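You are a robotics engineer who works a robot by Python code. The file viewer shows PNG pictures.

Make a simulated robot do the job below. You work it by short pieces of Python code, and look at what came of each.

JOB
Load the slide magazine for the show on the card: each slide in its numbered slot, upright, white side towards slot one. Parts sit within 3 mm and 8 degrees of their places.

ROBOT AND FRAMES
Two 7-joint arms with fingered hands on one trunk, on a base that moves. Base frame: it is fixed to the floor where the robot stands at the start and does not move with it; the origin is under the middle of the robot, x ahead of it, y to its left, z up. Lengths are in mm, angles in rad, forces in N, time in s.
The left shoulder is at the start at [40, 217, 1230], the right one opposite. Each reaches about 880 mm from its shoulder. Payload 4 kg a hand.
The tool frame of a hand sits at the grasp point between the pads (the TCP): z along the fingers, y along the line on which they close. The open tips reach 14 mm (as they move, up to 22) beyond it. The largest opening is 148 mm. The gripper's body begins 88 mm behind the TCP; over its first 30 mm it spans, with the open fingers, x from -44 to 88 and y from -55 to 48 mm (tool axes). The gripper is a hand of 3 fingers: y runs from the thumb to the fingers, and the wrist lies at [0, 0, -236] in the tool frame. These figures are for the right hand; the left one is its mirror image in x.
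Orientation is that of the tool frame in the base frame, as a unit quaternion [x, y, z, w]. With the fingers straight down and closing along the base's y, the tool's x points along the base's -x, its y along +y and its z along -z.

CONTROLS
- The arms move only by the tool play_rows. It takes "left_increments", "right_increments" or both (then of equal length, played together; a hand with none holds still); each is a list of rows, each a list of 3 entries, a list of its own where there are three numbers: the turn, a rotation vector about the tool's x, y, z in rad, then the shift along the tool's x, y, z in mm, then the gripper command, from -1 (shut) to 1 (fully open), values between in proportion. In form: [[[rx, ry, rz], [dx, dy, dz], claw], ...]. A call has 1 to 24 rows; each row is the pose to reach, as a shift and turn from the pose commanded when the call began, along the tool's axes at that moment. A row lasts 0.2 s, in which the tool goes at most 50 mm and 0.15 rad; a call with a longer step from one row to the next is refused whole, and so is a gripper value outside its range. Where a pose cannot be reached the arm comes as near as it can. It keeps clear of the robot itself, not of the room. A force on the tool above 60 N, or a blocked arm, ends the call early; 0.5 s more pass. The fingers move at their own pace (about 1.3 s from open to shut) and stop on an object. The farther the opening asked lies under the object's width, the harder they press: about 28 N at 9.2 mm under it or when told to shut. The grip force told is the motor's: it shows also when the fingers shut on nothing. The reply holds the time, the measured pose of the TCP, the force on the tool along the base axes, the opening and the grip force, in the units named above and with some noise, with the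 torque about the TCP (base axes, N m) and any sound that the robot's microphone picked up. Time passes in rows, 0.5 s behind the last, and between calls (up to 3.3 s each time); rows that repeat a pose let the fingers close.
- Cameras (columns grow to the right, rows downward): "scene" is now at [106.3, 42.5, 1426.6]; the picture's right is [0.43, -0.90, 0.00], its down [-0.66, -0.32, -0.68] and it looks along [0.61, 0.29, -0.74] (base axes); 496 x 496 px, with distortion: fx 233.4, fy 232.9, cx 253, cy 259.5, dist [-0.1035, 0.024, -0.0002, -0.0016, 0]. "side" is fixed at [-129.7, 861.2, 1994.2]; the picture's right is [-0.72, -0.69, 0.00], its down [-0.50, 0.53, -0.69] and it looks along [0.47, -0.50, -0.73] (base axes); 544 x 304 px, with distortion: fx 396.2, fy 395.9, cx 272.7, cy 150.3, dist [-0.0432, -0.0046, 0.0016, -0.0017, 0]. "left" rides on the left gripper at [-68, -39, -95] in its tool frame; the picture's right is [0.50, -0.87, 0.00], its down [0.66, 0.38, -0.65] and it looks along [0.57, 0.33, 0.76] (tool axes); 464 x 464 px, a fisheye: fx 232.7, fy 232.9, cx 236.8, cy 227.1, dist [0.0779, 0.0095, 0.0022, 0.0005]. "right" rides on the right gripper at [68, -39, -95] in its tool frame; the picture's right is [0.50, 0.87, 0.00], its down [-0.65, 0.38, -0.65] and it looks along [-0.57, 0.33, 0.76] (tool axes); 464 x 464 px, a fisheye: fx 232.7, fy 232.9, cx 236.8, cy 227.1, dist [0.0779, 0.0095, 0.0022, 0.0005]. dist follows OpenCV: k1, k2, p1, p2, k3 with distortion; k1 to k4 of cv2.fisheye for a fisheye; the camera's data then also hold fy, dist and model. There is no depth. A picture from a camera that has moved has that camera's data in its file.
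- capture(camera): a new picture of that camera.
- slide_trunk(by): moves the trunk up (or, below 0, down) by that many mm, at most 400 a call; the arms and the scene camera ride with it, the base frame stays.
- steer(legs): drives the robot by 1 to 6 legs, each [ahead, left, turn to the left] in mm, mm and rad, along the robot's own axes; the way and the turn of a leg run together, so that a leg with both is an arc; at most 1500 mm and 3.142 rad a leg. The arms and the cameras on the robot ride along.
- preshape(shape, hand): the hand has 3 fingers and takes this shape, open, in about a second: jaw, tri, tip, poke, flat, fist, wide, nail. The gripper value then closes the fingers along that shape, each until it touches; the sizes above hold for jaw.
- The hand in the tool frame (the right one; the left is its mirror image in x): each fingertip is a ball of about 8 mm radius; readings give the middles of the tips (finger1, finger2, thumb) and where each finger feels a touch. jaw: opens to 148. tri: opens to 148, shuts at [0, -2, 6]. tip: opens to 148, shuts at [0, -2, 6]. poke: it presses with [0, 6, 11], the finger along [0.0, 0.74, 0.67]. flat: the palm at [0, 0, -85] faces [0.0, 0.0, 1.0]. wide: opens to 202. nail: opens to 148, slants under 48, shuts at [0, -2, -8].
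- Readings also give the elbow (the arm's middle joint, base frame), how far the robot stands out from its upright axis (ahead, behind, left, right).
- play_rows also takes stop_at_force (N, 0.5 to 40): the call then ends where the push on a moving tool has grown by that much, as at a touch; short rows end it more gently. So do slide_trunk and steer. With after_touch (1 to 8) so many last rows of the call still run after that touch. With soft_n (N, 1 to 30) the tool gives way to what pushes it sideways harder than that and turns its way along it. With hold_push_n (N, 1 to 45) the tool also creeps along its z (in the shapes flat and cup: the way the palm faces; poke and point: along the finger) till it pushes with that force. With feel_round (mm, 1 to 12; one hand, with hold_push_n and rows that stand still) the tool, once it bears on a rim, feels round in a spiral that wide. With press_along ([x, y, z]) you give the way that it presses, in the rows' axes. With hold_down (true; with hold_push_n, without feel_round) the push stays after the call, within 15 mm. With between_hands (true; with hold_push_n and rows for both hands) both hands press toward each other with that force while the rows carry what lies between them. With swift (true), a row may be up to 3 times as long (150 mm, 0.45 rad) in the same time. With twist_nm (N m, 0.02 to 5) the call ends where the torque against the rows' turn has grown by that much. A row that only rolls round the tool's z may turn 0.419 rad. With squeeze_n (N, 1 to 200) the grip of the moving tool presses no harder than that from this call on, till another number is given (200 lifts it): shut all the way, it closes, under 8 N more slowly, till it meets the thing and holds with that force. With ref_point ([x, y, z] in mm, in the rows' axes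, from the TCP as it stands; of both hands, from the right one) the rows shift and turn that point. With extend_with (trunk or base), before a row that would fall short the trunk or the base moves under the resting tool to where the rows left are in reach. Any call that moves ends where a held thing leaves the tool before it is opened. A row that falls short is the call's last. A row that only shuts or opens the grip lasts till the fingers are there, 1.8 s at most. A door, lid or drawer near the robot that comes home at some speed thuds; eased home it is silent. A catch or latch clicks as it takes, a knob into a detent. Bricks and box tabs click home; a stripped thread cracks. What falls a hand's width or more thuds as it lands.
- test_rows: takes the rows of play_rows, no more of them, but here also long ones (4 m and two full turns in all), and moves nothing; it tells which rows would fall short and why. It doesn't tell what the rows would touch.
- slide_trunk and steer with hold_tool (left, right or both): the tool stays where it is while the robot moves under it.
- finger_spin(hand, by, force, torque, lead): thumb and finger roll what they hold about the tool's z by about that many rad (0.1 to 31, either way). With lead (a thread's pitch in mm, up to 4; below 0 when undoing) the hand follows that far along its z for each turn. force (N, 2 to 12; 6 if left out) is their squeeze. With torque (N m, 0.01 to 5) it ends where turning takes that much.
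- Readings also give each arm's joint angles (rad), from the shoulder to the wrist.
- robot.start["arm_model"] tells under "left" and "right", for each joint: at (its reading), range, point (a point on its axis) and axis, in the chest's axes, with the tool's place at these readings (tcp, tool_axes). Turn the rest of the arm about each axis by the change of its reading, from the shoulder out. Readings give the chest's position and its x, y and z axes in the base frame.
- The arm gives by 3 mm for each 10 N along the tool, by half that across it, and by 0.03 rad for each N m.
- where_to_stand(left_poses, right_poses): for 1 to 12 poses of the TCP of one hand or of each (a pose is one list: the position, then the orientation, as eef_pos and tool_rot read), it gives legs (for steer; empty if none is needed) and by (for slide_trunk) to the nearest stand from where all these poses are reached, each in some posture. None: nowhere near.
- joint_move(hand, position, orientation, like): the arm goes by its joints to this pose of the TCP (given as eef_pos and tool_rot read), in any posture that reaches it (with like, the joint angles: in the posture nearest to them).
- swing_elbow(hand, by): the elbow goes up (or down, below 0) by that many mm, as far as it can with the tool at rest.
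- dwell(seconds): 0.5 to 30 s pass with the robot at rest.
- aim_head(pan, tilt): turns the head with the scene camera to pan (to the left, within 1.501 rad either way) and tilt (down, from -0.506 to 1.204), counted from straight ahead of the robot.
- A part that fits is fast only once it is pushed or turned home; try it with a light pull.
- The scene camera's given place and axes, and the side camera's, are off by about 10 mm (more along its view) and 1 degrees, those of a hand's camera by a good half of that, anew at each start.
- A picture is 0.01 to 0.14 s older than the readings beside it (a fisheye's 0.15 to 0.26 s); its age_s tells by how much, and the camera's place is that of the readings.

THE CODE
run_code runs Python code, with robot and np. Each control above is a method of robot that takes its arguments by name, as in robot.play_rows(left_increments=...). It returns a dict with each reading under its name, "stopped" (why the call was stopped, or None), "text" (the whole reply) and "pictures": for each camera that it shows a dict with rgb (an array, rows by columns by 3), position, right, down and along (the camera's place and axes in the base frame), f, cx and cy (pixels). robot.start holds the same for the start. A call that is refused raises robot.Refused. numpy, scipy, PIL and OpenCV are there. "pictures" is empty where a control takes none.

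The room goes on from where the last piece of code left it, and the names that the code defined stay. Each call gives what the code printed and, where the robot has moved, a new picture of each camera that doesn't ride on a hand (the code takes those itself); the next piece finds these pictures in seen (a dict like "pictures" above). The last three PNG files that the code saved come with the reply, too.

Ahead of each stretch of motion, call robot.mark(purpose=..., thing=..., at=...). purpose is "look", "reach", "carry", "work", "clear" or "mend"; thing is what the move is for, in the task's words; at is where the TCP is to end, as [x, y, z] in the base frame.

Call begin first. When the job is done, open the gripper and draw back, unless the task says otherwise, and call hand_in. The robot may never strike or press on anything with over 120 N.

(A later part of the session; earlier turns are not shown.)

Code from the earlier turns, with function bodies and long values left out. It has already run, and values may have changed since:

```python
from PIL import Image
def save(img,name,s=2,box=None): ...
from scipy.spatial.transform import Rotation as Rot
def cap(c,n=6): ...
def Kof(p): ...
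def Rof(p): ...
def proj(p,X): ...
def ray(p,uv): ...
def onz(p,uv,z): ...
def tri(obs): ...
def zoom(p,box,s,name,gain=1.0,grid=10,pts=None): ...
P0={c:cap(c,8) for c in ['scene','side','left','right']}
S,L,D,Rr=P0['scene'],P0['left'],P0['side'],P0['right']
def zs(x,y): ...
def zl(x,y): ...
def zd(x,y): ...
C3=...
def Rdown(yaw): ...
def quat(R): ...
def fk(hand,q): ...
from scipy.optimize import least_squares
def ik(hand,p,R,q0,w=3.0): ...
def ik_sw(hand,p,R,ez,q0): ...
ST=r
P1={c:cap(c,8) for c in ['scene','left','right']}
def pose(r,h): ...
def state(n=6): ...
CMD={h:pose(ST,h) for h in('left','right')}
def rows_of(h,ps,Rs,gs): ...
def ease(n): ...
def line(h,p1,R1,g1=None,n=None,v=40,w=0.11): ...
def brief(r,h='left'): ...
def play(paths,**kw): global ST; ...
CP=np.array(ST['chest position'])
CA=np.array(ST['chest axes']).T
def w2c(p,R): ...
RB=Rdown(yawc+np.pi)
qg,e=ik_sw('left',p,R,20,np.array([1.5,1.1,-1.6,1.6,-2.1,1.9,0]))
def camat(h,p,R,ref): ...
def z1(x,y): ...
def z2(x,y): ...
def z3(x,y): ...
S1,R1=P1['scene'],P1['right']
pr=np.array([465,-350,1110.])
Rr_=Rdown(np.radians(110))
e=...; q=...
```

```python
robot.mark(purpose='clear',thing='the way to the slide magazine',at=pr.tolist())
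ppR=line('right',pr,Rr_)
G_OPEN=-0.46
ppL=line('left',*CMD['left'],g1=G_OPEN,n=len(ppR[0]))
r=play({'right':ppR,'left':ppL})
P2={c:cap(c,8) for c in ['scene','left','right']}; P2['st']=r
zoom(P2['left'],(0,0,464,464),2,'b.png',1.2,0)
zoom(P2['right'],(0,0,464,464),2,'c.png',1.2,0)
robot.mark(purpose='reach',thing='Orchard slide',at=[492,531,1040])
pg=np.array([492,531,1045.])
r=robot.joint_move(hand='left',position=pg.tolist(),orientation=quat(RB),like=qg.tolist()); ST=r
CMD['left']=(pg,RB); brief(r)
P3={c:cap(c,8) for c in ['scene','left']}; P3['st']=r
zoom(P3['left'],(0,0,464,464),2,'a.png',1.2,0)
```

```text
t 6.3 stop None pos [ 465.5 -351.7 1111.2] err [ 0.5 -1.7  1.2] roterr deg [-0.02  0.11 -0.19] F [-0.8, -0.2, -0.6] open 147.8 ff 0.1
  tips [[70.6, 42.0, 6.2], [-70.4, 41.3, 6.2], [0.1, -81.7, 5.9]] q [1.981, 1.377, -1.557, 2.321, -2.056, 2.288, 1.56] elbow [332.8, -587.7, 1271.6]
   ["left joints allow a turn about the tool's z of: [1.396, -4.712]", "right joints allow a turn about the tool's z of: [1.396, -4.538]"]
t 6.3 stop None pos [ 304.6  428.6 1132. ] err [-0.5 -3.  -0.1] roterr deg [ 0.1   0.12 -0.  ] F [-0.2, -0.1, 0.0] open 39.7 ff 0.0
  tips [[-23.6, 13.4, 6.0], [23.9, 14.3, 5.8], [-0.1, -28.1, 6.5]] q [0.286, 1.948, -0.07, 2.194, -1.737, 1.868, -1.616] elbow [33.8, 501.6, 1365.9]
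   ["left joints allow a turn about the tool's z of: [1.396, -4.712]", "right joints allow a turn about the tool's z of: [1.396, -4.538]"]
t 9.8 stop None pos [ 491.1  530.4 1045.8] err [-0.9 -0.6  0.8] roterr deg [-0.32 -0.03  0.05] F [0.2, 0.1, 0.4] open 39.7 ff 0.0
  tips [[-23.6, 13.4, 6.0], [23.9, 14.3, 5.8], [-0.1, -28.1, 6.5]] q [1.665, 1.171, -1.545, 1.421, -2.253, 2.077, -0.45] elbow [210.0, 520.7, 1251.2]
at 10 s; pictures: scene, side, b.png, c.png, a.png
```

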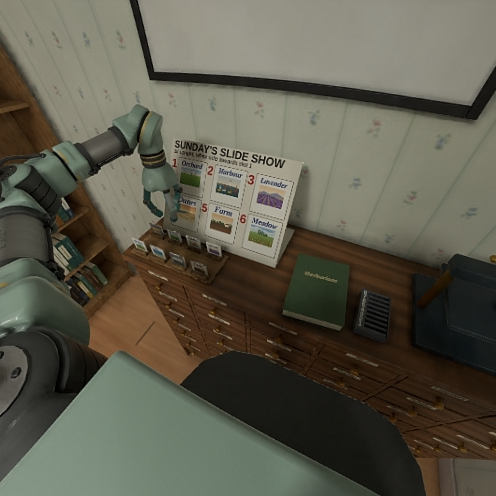

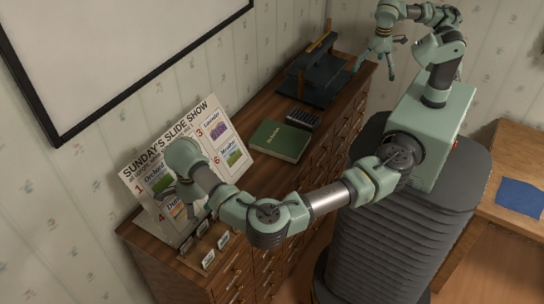

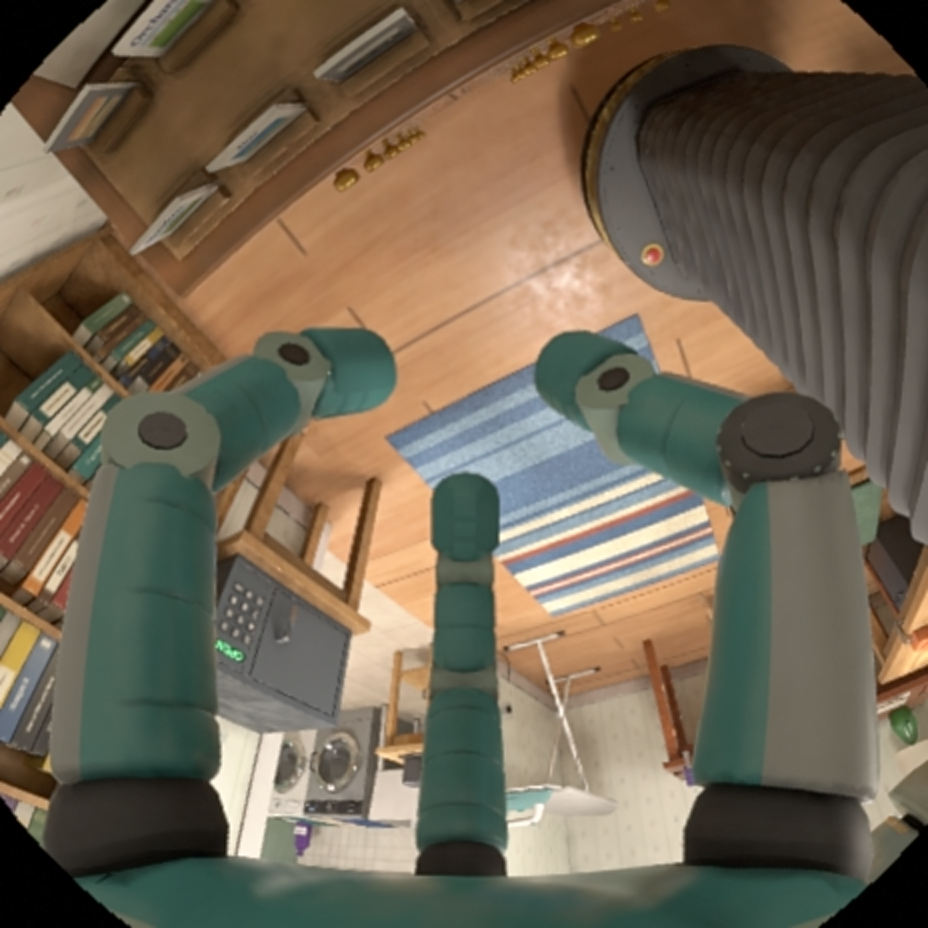

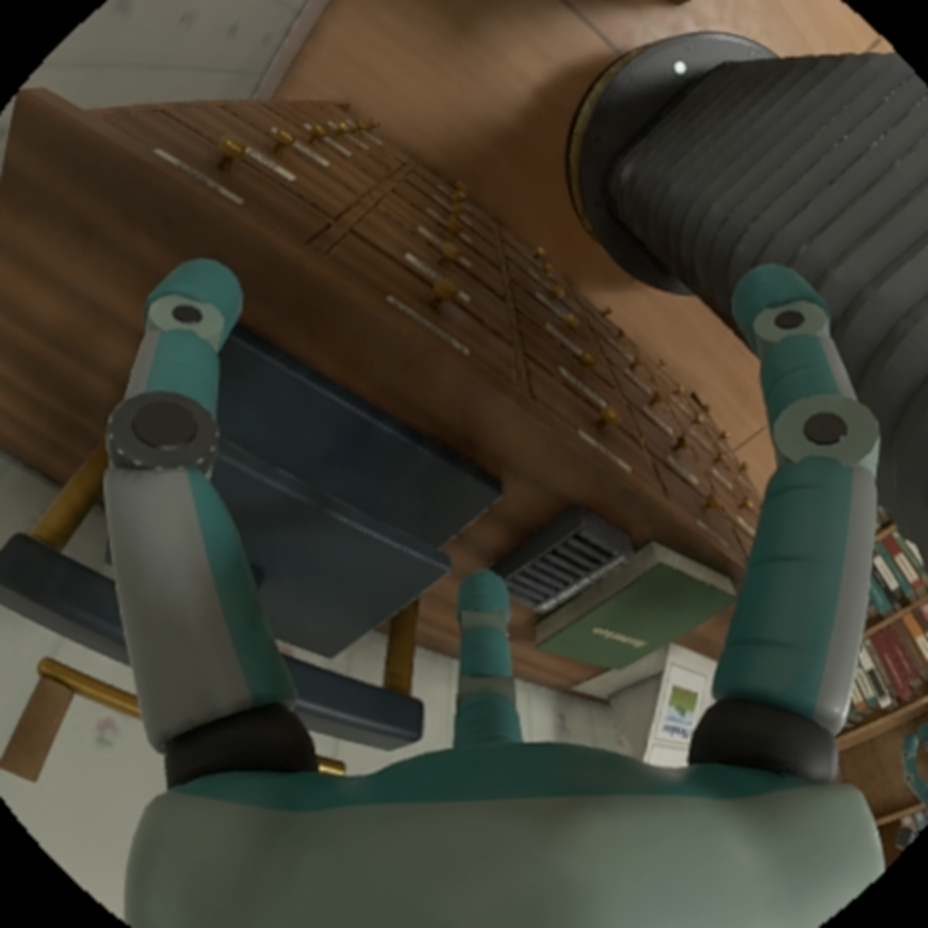

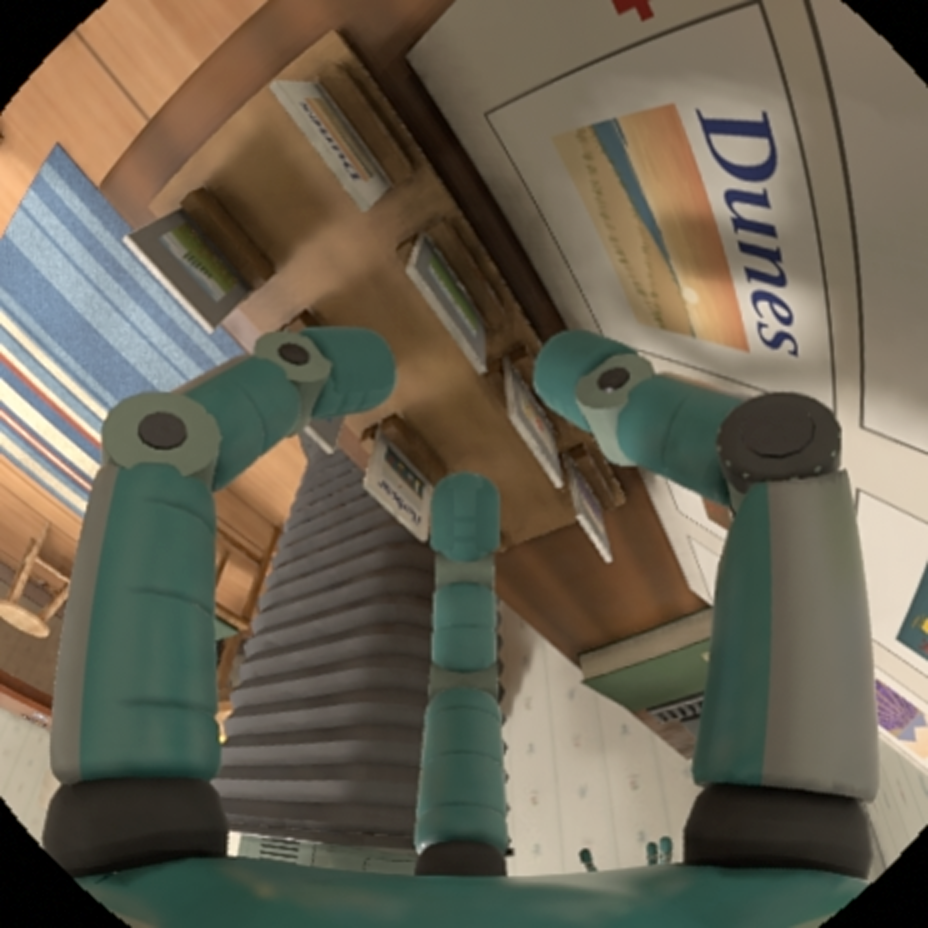

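```python
zoom(P3['left'],(50,5,260,195),6,'a.png',1.2,10)
zoom(P3['left'],(140,160,330,300),6,'b.png',1.2,10)
zoom(P2['left'],(10,0,250,140),6,'c.png',1.2,10)
for PP,st in [(P0,robot.start),(P2,P2['st']),(P3,P3['st'])]:
    p,R=pose(st,'left'); c=PP['left']
    print(R.T@(c['position']-p),R.T@c['right'],R.T@c['down'],R.T@c['along'])
```

```text
[-67.62 -39.23 -95.22] [ 0.5  -0.87  0.  ] [ 0.65  0.38 -0.65] [0.57 0.33 0.76]
[-67.62 -39.8  -95.63] [ 0.5  -0.87 -0.  ] [ 0.66  0.38 -0.65] [0.57 0.33 0.76]
[-67.57 -39.59 -93.1 ] [ 0.5  -0.87  0.  ] [ 0.66  0.38 -0.65] [0.56 0.33 0.76]
at 10 s; pictures: a.png, b.png, c.png
```

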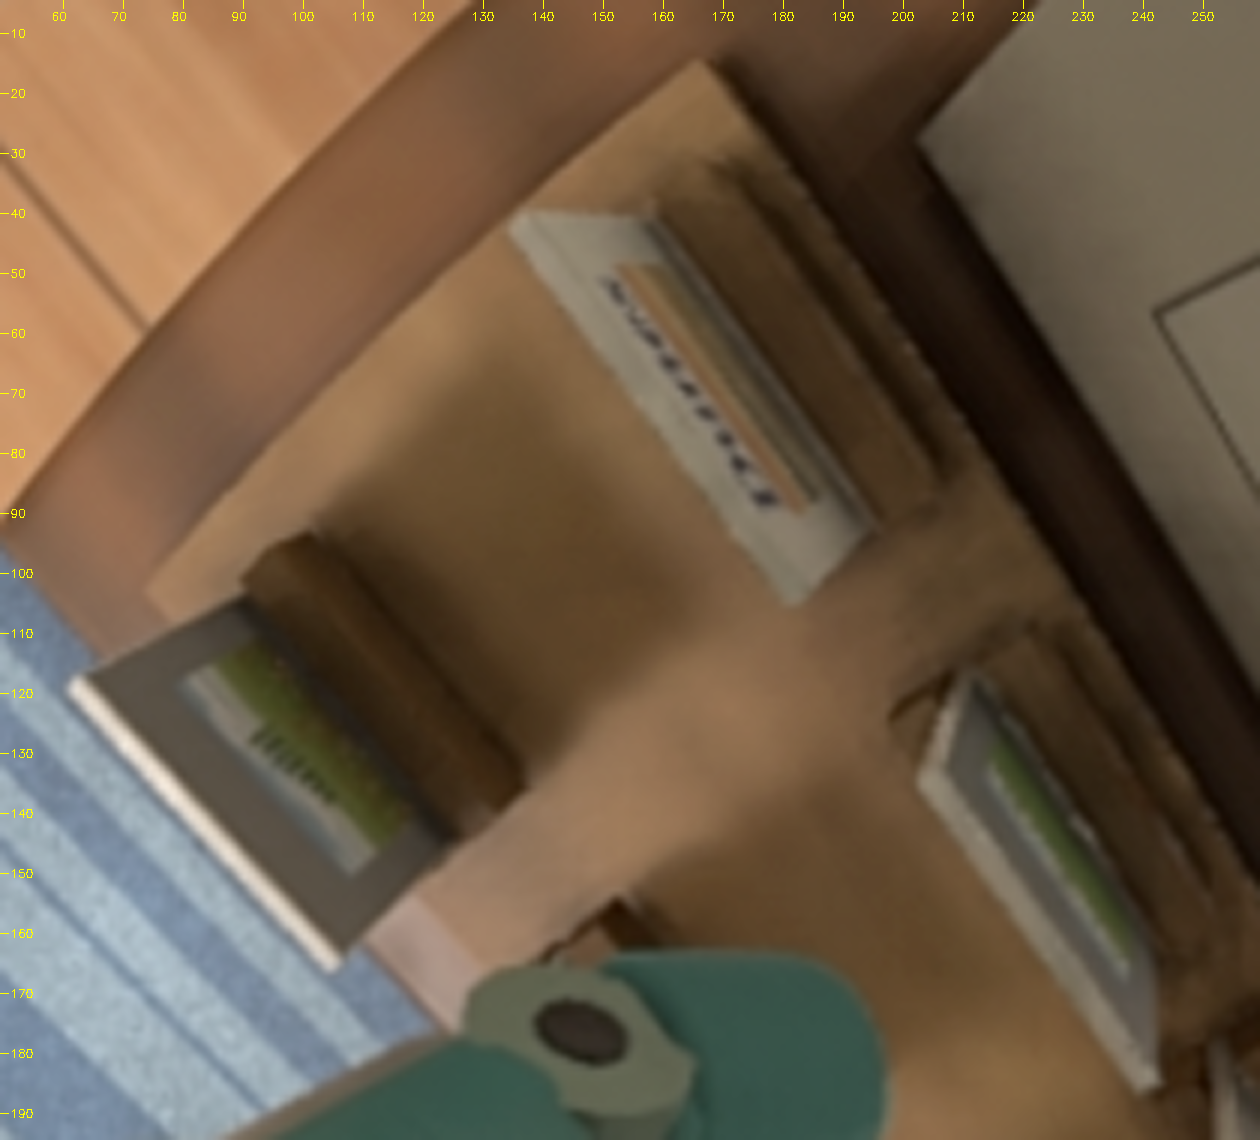

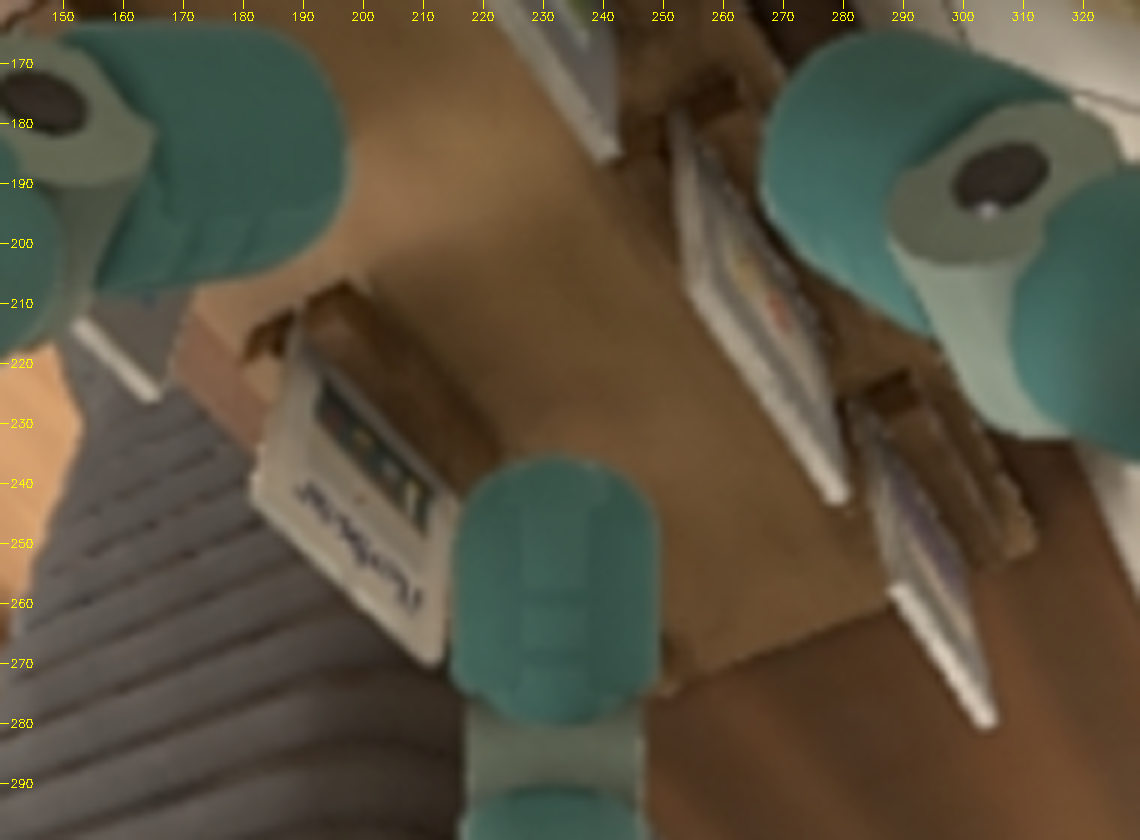

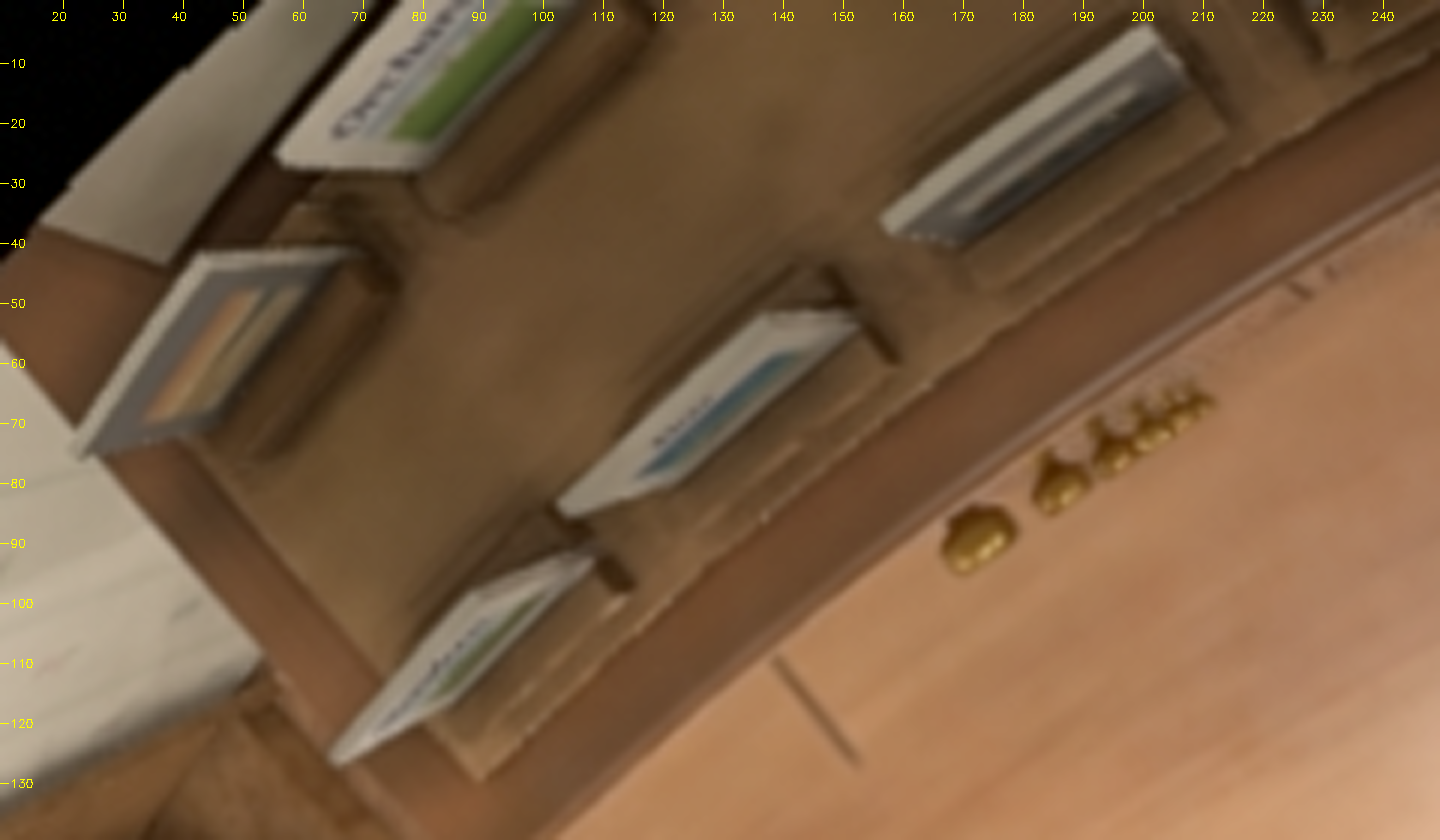

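```python
ps=[robot.capture(camera='left')['pictures']['left'] for _ in range(4)]
print([p['position'] for p in ps],[p['along'] for p in ps],P3['left']['position'])
def za(x,y): return (50+x/6-.5,5+y/6-.5)
def zb(x,y): return (140+x/6-.5,160+y/6-.5)
def zc(x,y): return (10+x/6-.5,y/6-.5)
L0,L2,L3=P0['left'],P2['left'],P3['left']
OBS={
'B1L':[(L0,zl(128,596)),(L2,zc(78,456)),(L3,za(514,220)),(D,zd(182,710))],
'B1R':[(L0,zl(206,382)),(L2,zc(203,254)),(L3,za(796,600)),(D,zd(285,597)),(S,zs(388,188))],
'B2L':[(L0,zl(258,277)),(L2,zc(278,157)),(L3,za(925,778)),(D,zd(327,540)),(S,zs(457,205))],
'B2R':[(L0,zl(392,21)),(L3,za(1151,1088)),(D,zd(425,437)),(S,zs(585,220))],
'F1L':[(L2,zc(333,760)),(L3,za(74,684)),(D,zd(377,825)),(S,zs(115,332))],
'F1R':[(L0,zl(513,651)),(L2,zc(470,592)),(L3,za(337,966)),(D,zd(478,712))],
'F2L':[(L0,zl(579,551)),(L2,zc(560,510)),(D,zd(520,655))],
'F2R':[(L0,zl(737,323)),(L2,zc(765,313)),(L3,zb(155,398)),(D,zd(615,542)),(S,zs(468,397))],
'F3L':[(L0,zl(832,210)),(L2,zc(886,225)),(L3,zb(255,488)),(D,zd(652,490)),(S,zs(538,412))],
'F3R':[(L2,zc(1148,30)),(L3,zb(434,663)),(D,zd(742,388)),(S,zs(697,437))],
'B3L':[(L3,zb(694,288)),(D,zd(463,383)),(S,zs(662,240))],
'B3R':[(L3,zb(841,501)),(D,zd(555,283)),(S,zs(815,257))],
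'B4L':[(L3,zb(897,588)),(D,zd(588,235)),(S,zs(882,280))],
'B4R':[(L3,zb(988,725)),(D,zd(680,148)),(S,zs(1040,292))],
'cardBL':[(L0,zl(205,415)),(L2,zc(168,267)),(L3,za(917,140)),(D,(100+380/5-.5,80+848/5-.5))],
'rackFL':[(L2,zc(483,780)),(L3,za(146,590)),(D,zd(415,966))],
'rackBL':[(L3,za(700,58)),(D,zd(143,797))],
'cabFL':[(L2,zc(375,820))][:0],
}
OBS={k:v for k,v in OBS.items() if v}
def corr(p,e):
    c=dict(p); R=Rof(p); R2=Rot.from_rotvec(e[3:6]).as_matrix()@R
    c['position']=p['position']+R.T@e[:3]; c['right'],c['down'],c['along']=R2
    return c
def kind(p): return {232.7:'hand',233.4:'scene',396.2:'side'}[p['f']]
names=list(OBS); views=[L0,L2,L3]
def unpack(x):
    E={'hand':x[0:6],'scene':x[6:12],'side':x[12:18]}; V=x[18:18+6*len(views)].reshape(-1,6); X=x[18+6*len(views):].reshape(-1,3)
    return E,V,X
def camv(p,E,V):
    c=corr(p,E[kind(p)])
    for i,v in enumerate(views):
        if v is p: c=corr(c,V[i])
    return c
def res(x):
    E,V,X=unpack(x); out=[]; cache={}
    for i,k in enumerate(names):
        for p,uv in OBS[k]:
            if id(p) not in cache: cache[id(p)]=camv(p,E,V)
            out+=list((proj(cache[id(p)],X[i])[0]-uv)/0.5)
    out+=list(E['hand']/np.r_[[3.5]*3,[.007]*3])+list(E['scene']/np.r_[6,6,10,[.012]*3])+list(E['side']/np.r_[6,6,12,[.012]*3])
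    out+=list((V/np.r_[[.6]*3,[.002]*3]).ravel())
    zs_=[X[i][2] for i,k in enumerate(names) if k[0] in'BF']
    out+=list((np.array(zs_)-np.mean(zs_))/0.3)
    return np.array(out)
x0=np.r_[np.zeros(18+6*len(views)),np.concatenate([tri(OBS[k])[0] for k in names])]
s=least_squares(res,x0,loss='soft_l1',x_scale='jac'); E,V,X=unpack(s.x)
cov=np.linalg.inv(s.jac.T@s.jac); sd=np.sqrt(np.diag(cov))
for k in E: print(k,E[k][:3],np.degrees(E[k][3:]))
print('sd hand',sd[:3],np.degrees(sd[3:6])); print(V[:,:3],np.degrees(V[:,3:]))
PT=dict(zip(names,X))
for i,k in enumerate(names): print(k,X[i],sd[18+6*len(views)+3*i:][:3],[np.round(proj(camv(p,E,V),X[i])[0]-uv,1).tolist() for p,uv in OBS[k]])
for k in ['B1','B2','B3','B4','F1','F2','F3']:
    d=PT[k+'L']-PT[k+'R']; print(k,(PT[k+'L']+PT[k+'R'])/2,np.linalg.norm(d),np.degrees(np.arctan2(d[1],d[0]))-90)
```

```text
[array([ 517.6,  604.6, 1138.5]), array([ 517.6,  604.6, 1138.5]), array([ 517.6,  604.6, 1138.5]), array([ 517.6,  604.6, 1138.5])] [array([-0.22, -0.62, -0.75]), array([-0.22, -0.62, -0.75]), array([-0.22, -0.62, -0.75]), array([-0.22, -0.62, -0.75])] [ 517.6  604.6 1138.5]
hand [0.76 3.44 6.62] [ 0.39 -0.1   0.23]
scene [ -1.88   0.59 -13.23] [-0.    0.6  -0.18]
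side [-1.07 -0.98  0.99] [-0.32  0.06  0.18]
sd hand [1.78 4.13 4.65] [0.24 0.29 0.33]
[[ 0.46  0.15  0.02]
 [-0.64 -0.14 -0.01]
 [ 0.09  0.07  0.08]] [[ 0.01 -0.03  0.03]
 [-0.04 -0.01  0.07]
 [ 0.06  0.03 -0.09]]
B1L [461.94 627.25 980.52] [1.32 1.21 6.52] [[-0.4, 0.4], [-0.9, -0.1], [0.0, 0.4], [0.1, -0.1]]
B1R [472.54 578.95 980.75] [1.44 1.13 6.52] [[0.2, 0.7], [-0.3, 0.8], [0.9, 0.2], [-0.3, -0.3], [0.1, 0.3]]
B2L [477.17 555.51 980.87] [1.39 1.13 6.52] [[0.3, -0.4], [0.1, 0.2], [0.0, -0.3], [0.3, 0.1], [-0.2, -0.3]]
B2R [487.78 507.35 980.76] [1.52 1.28 6.51] [[-0.0, 0.0], [-0.1, -0.0], [-0.4, -0.3], [1.0, 0.3]]
F1L [384.44 610.89 980.87] [0.98 0.95 6.52] [[0.4, -0.6], [-0.1, -0.1], [0.1, 0.5], [-0.3, 0.0]]
F1R [395.23 563.35 981.  ] [0.94 0.95 6.52] [[0.3, 0.0], [0.7, 0.0], [0.1, -0.6], [-0.6, -0.3]]
F2L [399.55 539.93 980.76] [0.99 0.96 6.51] [[0.1, 0.3], [-0.1, -0.3], [-0.1, -0.0]]
F2R [409.88 490.98 980.78] [1.08 1.07 6.51] [[0.2, -0.2], [-0.0, 0.4], [0.2, -0.0], [-0.4, -0.1], [-0.1, -0.1]]
F3L [414.02 467.58 980.51] [1.17 1.23 6.51] [[-0.0, -0.3], [-0.8, -0.1], [-0.5, 1.0], [0.4, 0.1], [0.1, -0.0]]
F3R [424.17 418.86 980.72] [1.43 1.51 6.51] [[-0.0, -0.3], [-0.4, 0.0], [-0.0, -0.3], [-0.1, 0.3]]
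B3L [492.07 483.76 980.76] [1.64 1.49 6.52] [[-0.0, -0.1], [0.4, 0.2], [0.1, -0.5]]
B3R [502.56 435.29 980.72] [1.84 1.81 6.51] [[0.1, 0.2], [-0.1, 0.2], [-0.3, 0.1]]
B4L [507.3  411.62 980.78] [1.96 2.03 6.52] [[-0.0, -0.1], [0.8, 0.3], [0.3, -1.0]]
B4R [517.27 363.91 980.72] [2.19 2.37 6.51] [[0.0, 0.2], [-0.4, -0.2], [-0.2, 0.3]]
cardBL [497.07 624.01 928.55] [1.59 1.35 7.04] [[-1.1, -0.2], [0.6, 0.0], [-0.1, -0.1], [1.0, 0.1]]
rackFL [363.93 620.53 930.49] [1.05 1.   6.83] [[-0.1, -0.1], [-0.0, 0.0], [0.1, 0.1]]
rackBL [475.67 644.76 928.92] [1.53 1.39 7.2 ] [[-0.0, 0.0], [-0.2, 0.0]]
B1 [467.24 603.1  980.63] 49.455639629795044 12.378188916653897
B2 [482.47 531.43 980.81] 49.31482469678794 12.434739864299843
B3 [497.31 459.53 980.74] 49.58641430269473 12.219388768440908
B4 [512.28 387.76 980.75] 48.73811568399257 11.805823000238831
F1 [389.83 587.12 980.94] 48.75391210192983 12.776250120307125
F2 [404.72 515.46 980.77] 50.02391412392577 11.919839527253046
F3 [419.09 443.22 980.62] 49.7715564416222 11.769264375942953
at 10 s; pictures: none, as the robot has not moved
```

```python
# nominal camera in the tool frame (left)
al=np.array([68,39.26,90.5]); 
acc=[]
for PP,st in [(P0,robot.start),(P2,P2['st']),(P3,P3['st'])]:
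    p,R=pose(st,'left'); acc.append(Rof(PP['left'])@R)
print(np.round(np.mean(acc,0),4).tolist())
ca=0.7565; sa=np.sqrt(1-ca*ca); c30,s30=np.cos(np.pi/6),0.5
RCT=np.array([[s30,-c30,0],[ca*c30,ca*s30,-sa],[sa*c30,sa*s30,ca]]); PCT=np.array([-67.6,-39.1,-95.2])
print(np.round(RCT,4).tolist())
TC=dict(L3); TC['position']=PCT; TC['right'],TC['down'],TC['along']=RCT
def ballpts(c,ctr,rad,n=24):
    d=np.array(ctr)-c['position']; d/=np.linalg.norm(d); a=np.cross(d,[0,0,1.]); a/=np.linalg.norm(a); b=np.cross(d,a)
    t=np.linspace(0,2*np.pi,n,endpoint=False)
    return proj(c,np.array(ctr)+rad*(np.outer(np.cos(t),a)+np.outer(np.sin(t),b)))
tips40=P3['st']['left_fingertips']; tips148=robot.start['left_fingertips']
pts=np.vstack([ballpts(TC,t,8) for t in tips40])
zoom(L2,(140,150,330,290),6,'a.png',1.2,10,pts)
pts=np.vstack([ballpts(TC,t,8) for t in tips148])
i1=zoom(L0,(30,105,110,185),6,None,1.2,10,pts); i2=zoom(L0,(360,105,440,185),6,None,1.2,10,pts); i3=zoom(L0,(195,270,275,350),6,None,1.2,10,pts)
Image.fromarray(np.hstack([i1,i2,i3])).save('b.png')
```

```text
[[0.5002, -0.8659, 0.001], [0.6556, 0.3779, -0.6538], [0.5657, 0.3276, 0.7567]]
[[0.5, -0.866, 0.0], [0.6551, 0.3782, -0.654], [0.5664, 0.327, 0.7565]]
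at 10 s; pictures: a.png, b.png
```

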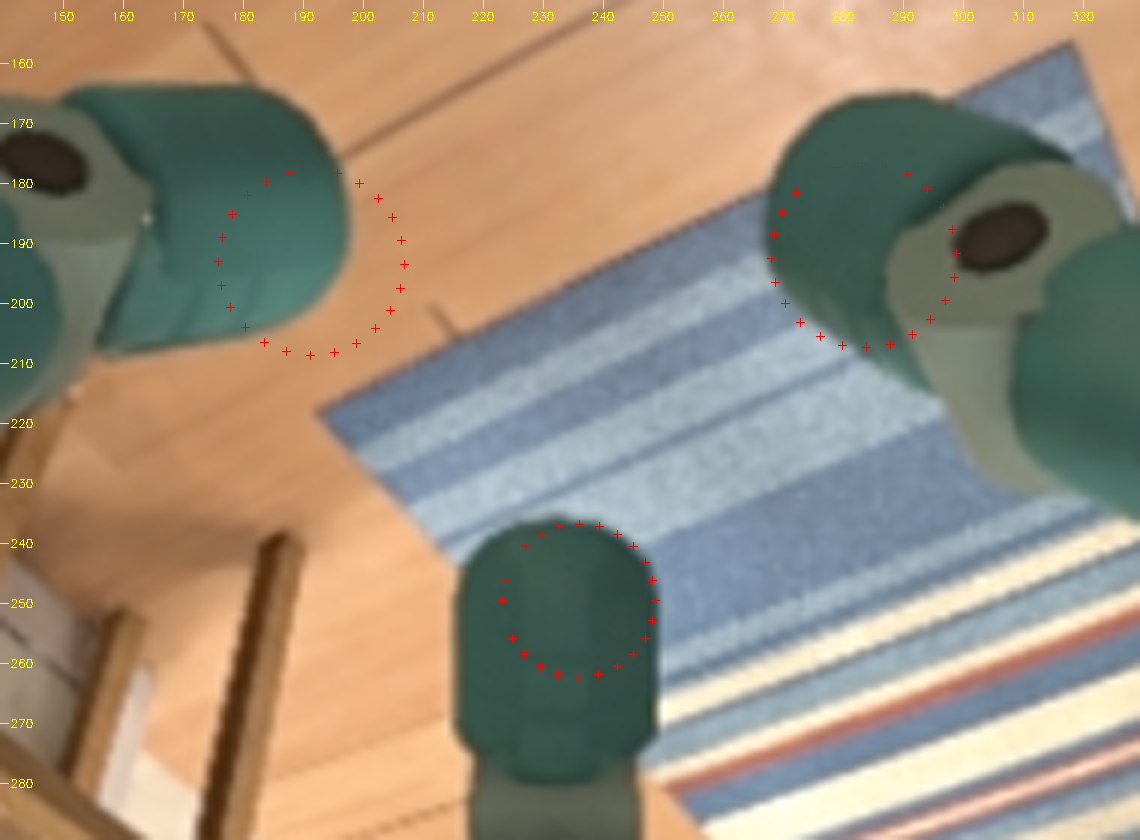

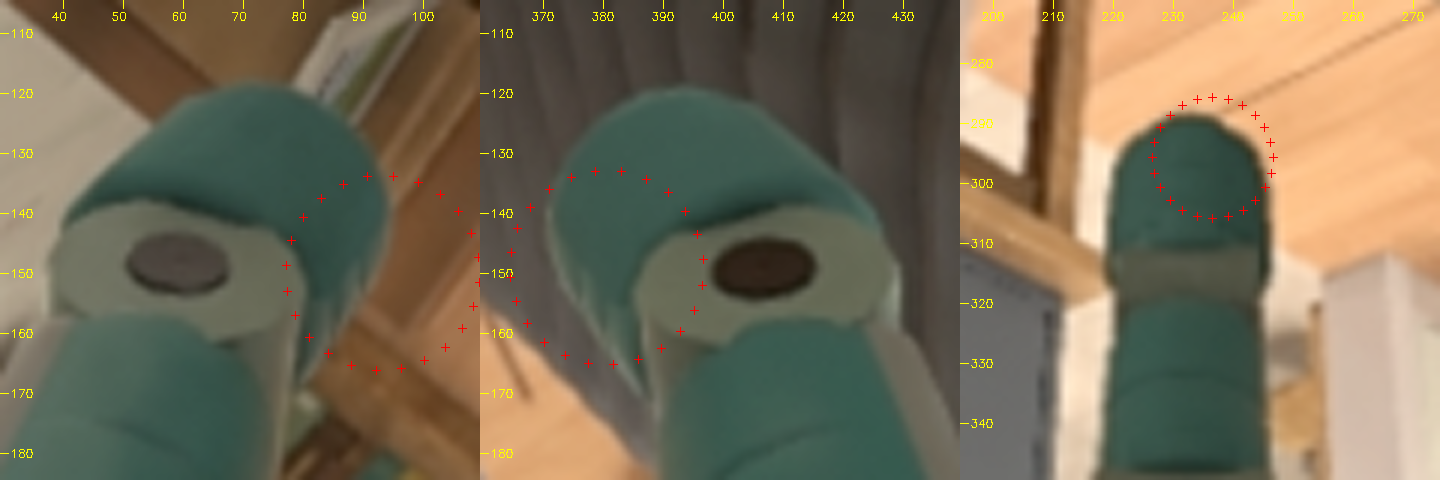

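```python
from scipy.ndimage import map_coordinates, gaussian_filter
def samp(img,uv):
    uv=np.asarray(uv,float); return np.stack([map_coordinates(img[...,k].astype(float),[uv[...,1],uv[...,0]],order=3,mode='nearest') for k in range(3)],-1)
def outline(img,c,r0,a0,a1,n=13,w=5):
    out=[]
    for a in np.radians(np.linspace(a0,a1,n)):
        d=np.array([np.cos(a),np.sin(a)]); rr=np.arange(r0-w,r0+w,0.1)
        v=samp(img,np.array(c)+rr[:,None]*d); g=np.linalg.norm(np.gradient(gaussian_filter(v,(4,0)),axis=0),axis=1)
        out.append(np.array(c)+rr[np.argmax(g)]*d)
    return np.array(out)
SIL=[]
SIL.append((40,0,outline(L2['rgb'],(177,184),20,-110,110)))
SIL.append((40,2,outline(L2['rgb'],(287.5,185),20,-245,-55)))
SIL.append((40,1,outline(L2['rgb'],(232,252.5),17.5,-190,10)))
SIL.append((148,0,outline(L0['rgb'],(73,139),21,-140,40)))
SIL.append((148,2,outline(L0['rgb'],(392.5,140),21,-220,-40)))
SIL.append((148,1,outline(P1['left']['rgb'],(232.5,301.5),13,-190,10,w=3.5)))
# direction and angular radius of each tip
def fitcone(pts):
    D_=np.array([RCT@ray(TC,u) for u in pts]); m=np.linalg.lstsq(D_,np.ones(len(D_)),rcond=None)[0]
    return m/np.linalg.norm(m),np.arccos(1/np.linalg.norm(m)),np.std(np.arccos(D_@m/np.linalg.norm(m)))*233
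for o,i,pts in SIL:
    d,a,sd_=fitcone(pts); t=np.array((tips40 if o==40 else tips148)[i]); dist=np.linalg.norm(t-PCT)
    print(o,i,proj(TC,PCT+RCT.T@d*100)[0],proj(TC,t)[0],'rad at nominal dist',round(np.sin(a)*dist,2),'sd',round(sd_,2))
pts=np.vstack([s_[2] for s_ in SIL[:3]])
zoom(L2,(140,150,330,290),6,'a.png',1.2,10,pts)
pts=np.vstack([s_[2] for s_ in SIL[3:]])
i1=zoom(L0,(30,105,110,185),6,None,1.2,10,pts); i2=zoom(L0,(360,105,440,185),6,None,1.2,10,pts); i3=zoom(P1['left'],(195,270,275,350),6,None,1.2,10,pts)
Image.fromarray(np.hstack([i1,i2,i3])).save('b.png')
def tipc(o,i,dr,dz):
    t=np.array((tips40 if o==40 else tips148)[i],float); u=np.r_[t[:2]/np.linalg.norm(t[:2]),0]
    return t+u*dr+np.array([0,0,dz])
def res_sil(e,rho,off):
    c=corr(TC,e); out=[]
    for o,i,pts in SIL:
        ctr=tipc(o,i,*(off[:2] if o==40 else off[2:])); v=ctr-c['position']; dist=np.linalg.norm(v)
        D_=np.array([ray(c,u) for u in pts]); out+=list((np.arccos(D_@v/dist)-np.arcsin(rho/dist))*233)
    return np.array(out)
for sdo in (0.01,1.0,3):
    f=lambda x: np.r_[res_sil(x[:6],x[6],x[7:])/0.7,x[:3]/6,x[3:6]/0.008,x[7:]/sdo]
    s=least_squares(f,np.r_[np.zeros(6),10,np.zeros(4)],loss='soft_l1',x_scale='jac')
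    print(sdo,s.x[:3],np.degrees(s.x[3:6]),s.x[6:],np.std(res_sil(s.x[:6],s.x[6],s.x[7:])))
```

```text
40 0 [175.88 185.17] [191.47 193.27] rad at nominal dist 11.29 sd 0.43
40 2 [288.44 186.41] [283.5  192.12] rad at nominal dist 11.23 sd 0.18
40 1 [232.16 252.91] [236.01 249.57] rad at nominal dist 11.0 sd 0.24
148 0 [ 72.61 138.99] [ 93.45 150.08] rad at nominal dist 10.0 sd 0.72
148 2 [393.51 142.5 ] [380.48 149.25] rad at nominal dist 11.22 sd 0.21
148 1 [232.64 302.03] [236.65 295.82] rad at nominal dist 10.71 sd 0.23
0.01 [ 0.34  1.26 14.  ] [-0.32 -0.86  0.13] [ 9.28  0.    0.   -0.   -0.  ] 1.6586461726677588
1.0 [ 2.11  0.11 13.07] [ 0.02 -0.22  0.45] [ 9.94  2.16  0.7   0.11 -0.94] 0.7944578706678326
3 [2.19 0.66 6.43] [ 0.03 -0.23  0.44] [10.52  3.87  0.5   4.69 -1.33] 0.7814524599167615
at 10 s; pictures: a.png, b.png
```

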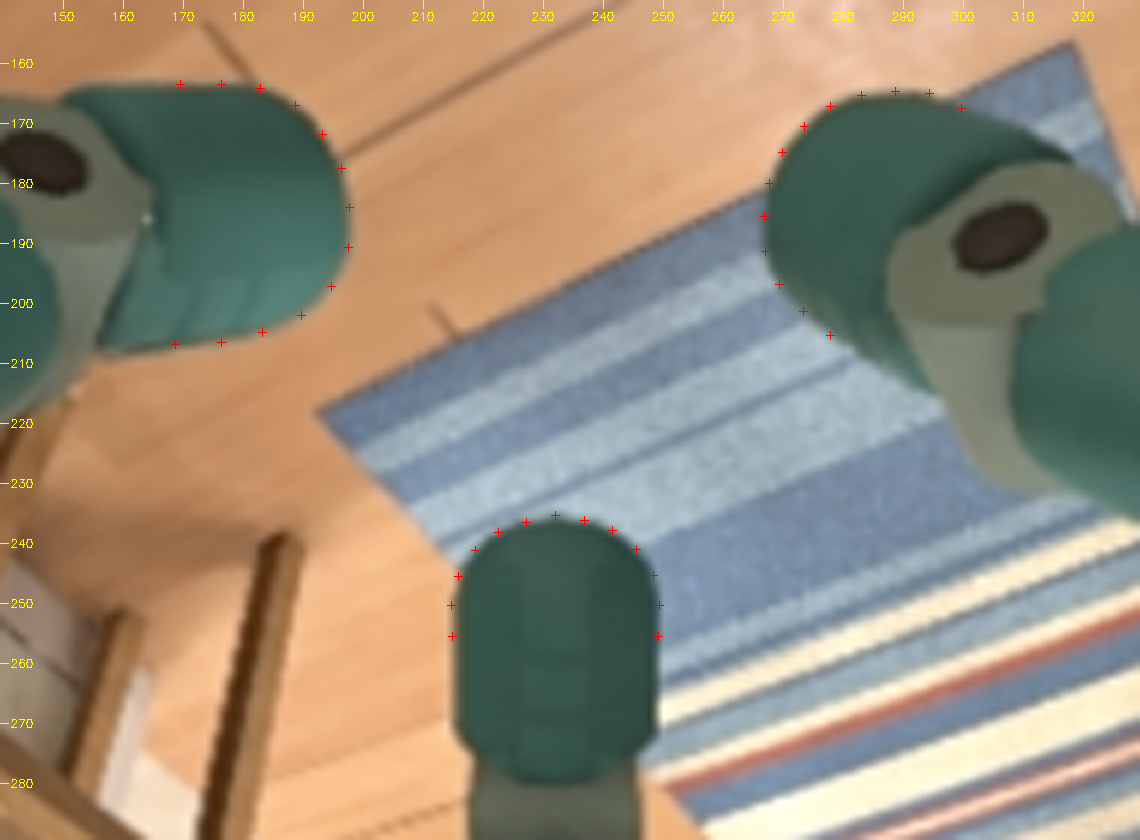

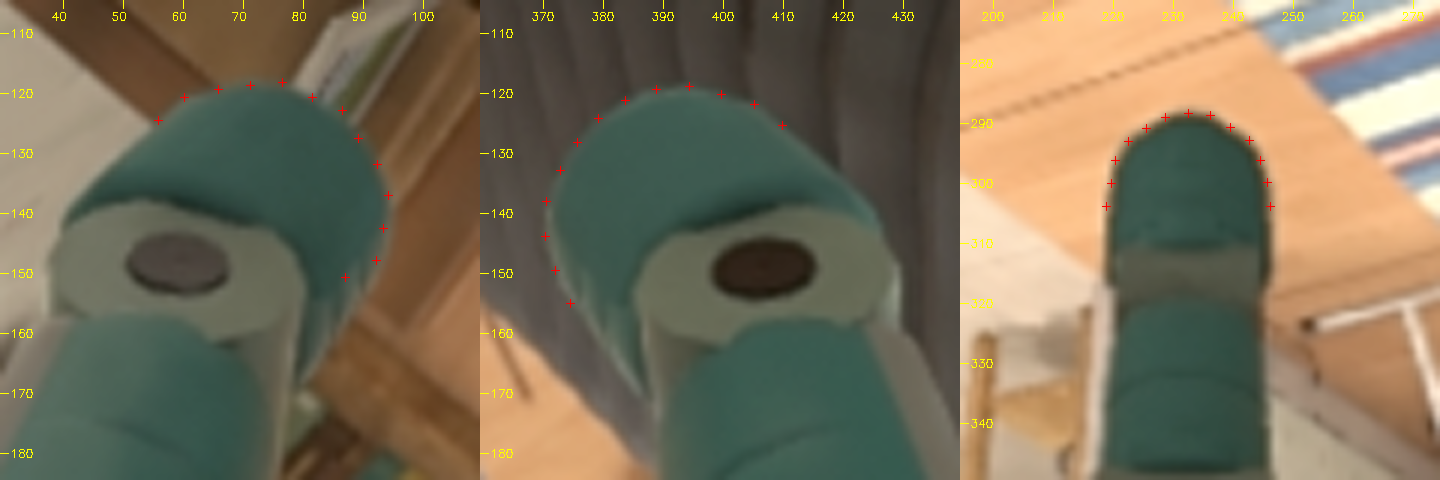

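```python
n0=len(x0)
def resj(x):
    return np.r_[res(x[:n0]),res_sil(x[:6],x[n0],x[n0+1:])/0.8,x[n0+1:]/3.0]
s=least_squares(resj,np.r_[x0,10,np.zeros(4)],loss='soft_l1',x_scale='jac'); E,V,X=unpack(s.x[:n0])
cov=np.linalg.inv(s.jac.T@s.jac); sd=np.sqrt(np.diag(cov))
for k in E: print(k,E[k][:3],np.degrees(E[k][3:]))
print('sd hand',sd[:3],np.degrees(sd[3:6]),'tip',s.x[n0:],sd[n0:])
PT=dict(zip(names,X)); EH=E['hand'].copy(); ES=E['scene'].copy(); ED=E['side'].copy()
SL={}
for k in ['B1','B2','B3','B4','F1','F2','F3']:
    d=PT[k+'L']-PT[k+'R']; SL[k]=(PT[k+'L']+PT[k+'R'])/2; print(k,SL[k],np.linalg.norm(d),np.degrees(np.arctan2(d[1],d[0]))-90)
print(sd[18+6*len(views)+9:][:3])
for k in['cardBL','rackFL','rackBL']: print(k,PT[k])
cs=lambda p: corr(p,{'hand':EH,'scene':ES,'side':ED}[kind(p)])
card={k:tri([(cs(p),uv) for p,uv in C3[k] if p is not Rr])[0] for k in['cardTL','cardTR','n3','n6','n5','n2']}
card['BL']=PT['cardBL']
A=np.array(list(card.values())); m=A.mean(0); nrm=np.linalg.svd(A-m)[2][2]; nrm*=-np.sign(nrm[0]); print(card,nrm,(A-m)@nrm)
print('Orchard top to card',(SL['B2']-m)@nrm, 'Lavender',(SL['B4']-m)@nrm)
CARD=(m,nrm)
# thumb joints, from the side discs (plane 11 mm beside the finger's middle)
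ct=corr(TC,EH)
for nm,uv in [('distal',(306.2,188.9)),('middle',(389,216)),('outer knuckle',(420,218))]:
    d=ray(ct,uv); P_=ct['position']+d*(-11-ct['position'][0])/d[0]; print(nm,P_)
zoom(P3['scene'],(110,150,240,290),8,'a.png',1.3,10,np.vstack([proj(cs(P3['scene']),[PT[k] for k in names]),proj(cs(P3['scene']),pose(P3['st'],'left')[0]+np.array(tips40)@pose(P3['st'],'left')[1].T)]))
```

```text
hand [2.17 0.38 9.35] [ 0.16 -0.21  0.45]
scene [ -0.1    2.11 -14.58] [ 0.11  0.48 -0.01]
side [-0.36 -0.76 -2.16] [-0.28  0.1   0.38]
sd hand [0.44 1.38 2.  ] [0.14 0.18 0.1 ] tip [10.26  3.07  0.19  2.44 -1.58] [0.17 0.39 2.08 0.96 2.09]
B1 [468.24 603.47 974.95] 49.93293157679463 12.651044038755856
B2 [483.93 531.3  975.14] 49.69952458279213 12.694467946117499
B3 [499.17 458.92 975.04] 49.84940777565915 12.462526184597436
B4 [514.52 386.9  975.05] 48.9599569785832 12.03550588367169
F1 [390.21 587.02 975.24] 49.22737242022634 13.032132578631163
F2 [405.55 514.86 975.06] 50.37084956924336 12.2165930206301
F3 [420.35 442.21 974.91] 50.07028073483479 12.062182207673871
[0.86 0.71 2.48]
cardBL [498.37 624.78 922.52]
rackFL [364.1  620.71 924.41]
rackBL [476.66 645.67 922.97]
{'cardTL': array([ 648.82,  655.3 , 1180.76]), 'cardTR': array([ 735.81,  245.24, 1176.37]), 'n3': array([ 671.55,  365.42, 1116.41]), 'n6': array([ 613.5 ,  354.14, 1019.95]), 'n5': array([ 585.84,  485.33, 1020.62]), 'n2': array([ 643.79,  497.11, 1117.15]), 'BL': array([498.37, 624.78, 922.52])} [-0.84 -0.18  0.52] [ 0.26 -1.22  0.12  1.06  1.01  0.1  -1.33]
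Orchard top to card 54.696075452690096 Lavender 54.95477148527777
distal [-11.   -38.21 -17.46]
middle [-11.   -56.4  -44.28]
outer knuckle [-11.   -63.06 -49.05]
at 10 s; pictures: a.png
```

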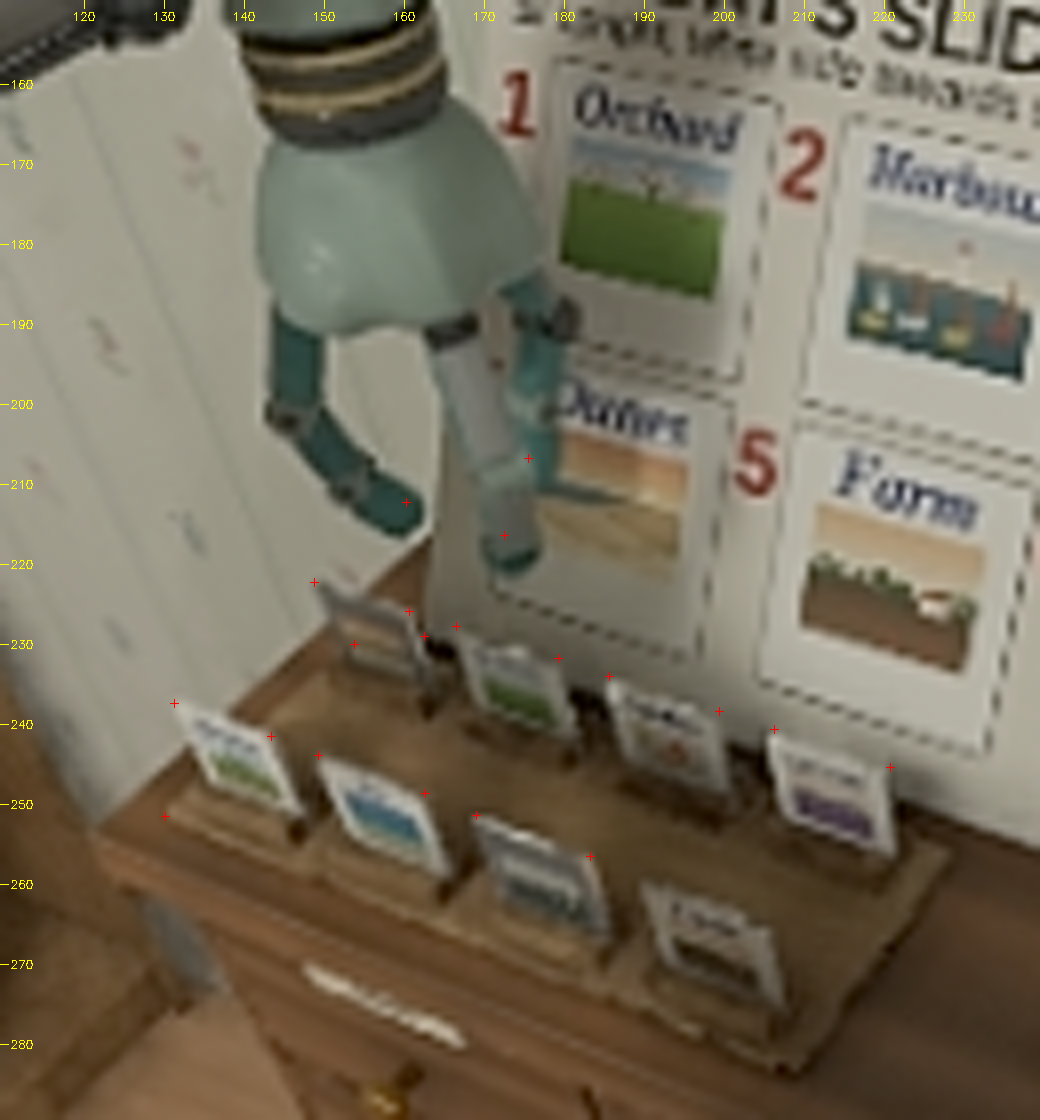

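```python
yawr=np.radians(12.2); nr=np.array([np.cos(yawr),np.sin(yawr),0]); lr=np.array([-np.sin(yawr),np.cos(yawr),0])
RBr=Rdown(yawr+np.pi)
def toolcam(c):
    R=Rof(c).T@RCT; return c['position']-R@PCT,R
def look(n=6):
    c=cap('left',n); p,R=toolcam(c)
    print('cam-tool',p,'err',p-CMD['left'][0],'rot',np.degrees(Rot.from_matrix(R@CMD['left'][1].T).as_rotvec()))
    return c
pg=SL['B2']-3.5*nr+np.array([0,0,0.5])
robot.mark(purpose='reach',thing='Orchard slide',at=pg.tolist())
p0,R0=CMD['left']; n=5; s_=ease(n); sx=np.minimum(1,s_*1.6)
ps=[np.r_[(p0+(pg-p0)*a)[:2],p0[2]+(pg[2]-p0[2])*b] for a,b in zip(sx,s_)]
Rs=[Rot.from_rotvec(Rot.from_matrix(RBr@R0.T).as_rotvec()*a).as_matrix()@R0 for a in sx]
r=play({'left':(ps,Rs,[G_OPEN]*n)})
L4=look(); L4st=r
zoom(L4,(0,0,464,464),2,'a.png',1.2,0,proj(cs(L4),[PT[k] for k in names]))
zoom(L4,(140,110,330,300),6,'b.png',1.2,10,proj(cs(L4),[PT[k] for k in names]))
```

```text
t 11.3 stop None pos [480.7 529.  974.5] err [ 0.19 -1.56 -1.14] roterr deg [ 0.    0.   -0.18] F [0.7, 0.0, -0.1] open 39.7 ff 0.2
  tips [[-23.6, 13.4, 6.0], [23.9, 14.3, 5.8], [-0.1, -28.1, 6.5]] q [1.475, 1.21, -1.501, 1.48, -2.201, 1.873, -0.297] elbow [196.7, 524.2, 1220.0]
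   ["left joints allow a turn about the tool's z of: [2.793, -3.665]"]
cam-tool [480.98 528.99 976.02] err [ 0.47 -1.57  0.38] rot [ 0.06 -0.01 -0.08]
at 11 s; pictures: scene, side, a.png, b.png
```

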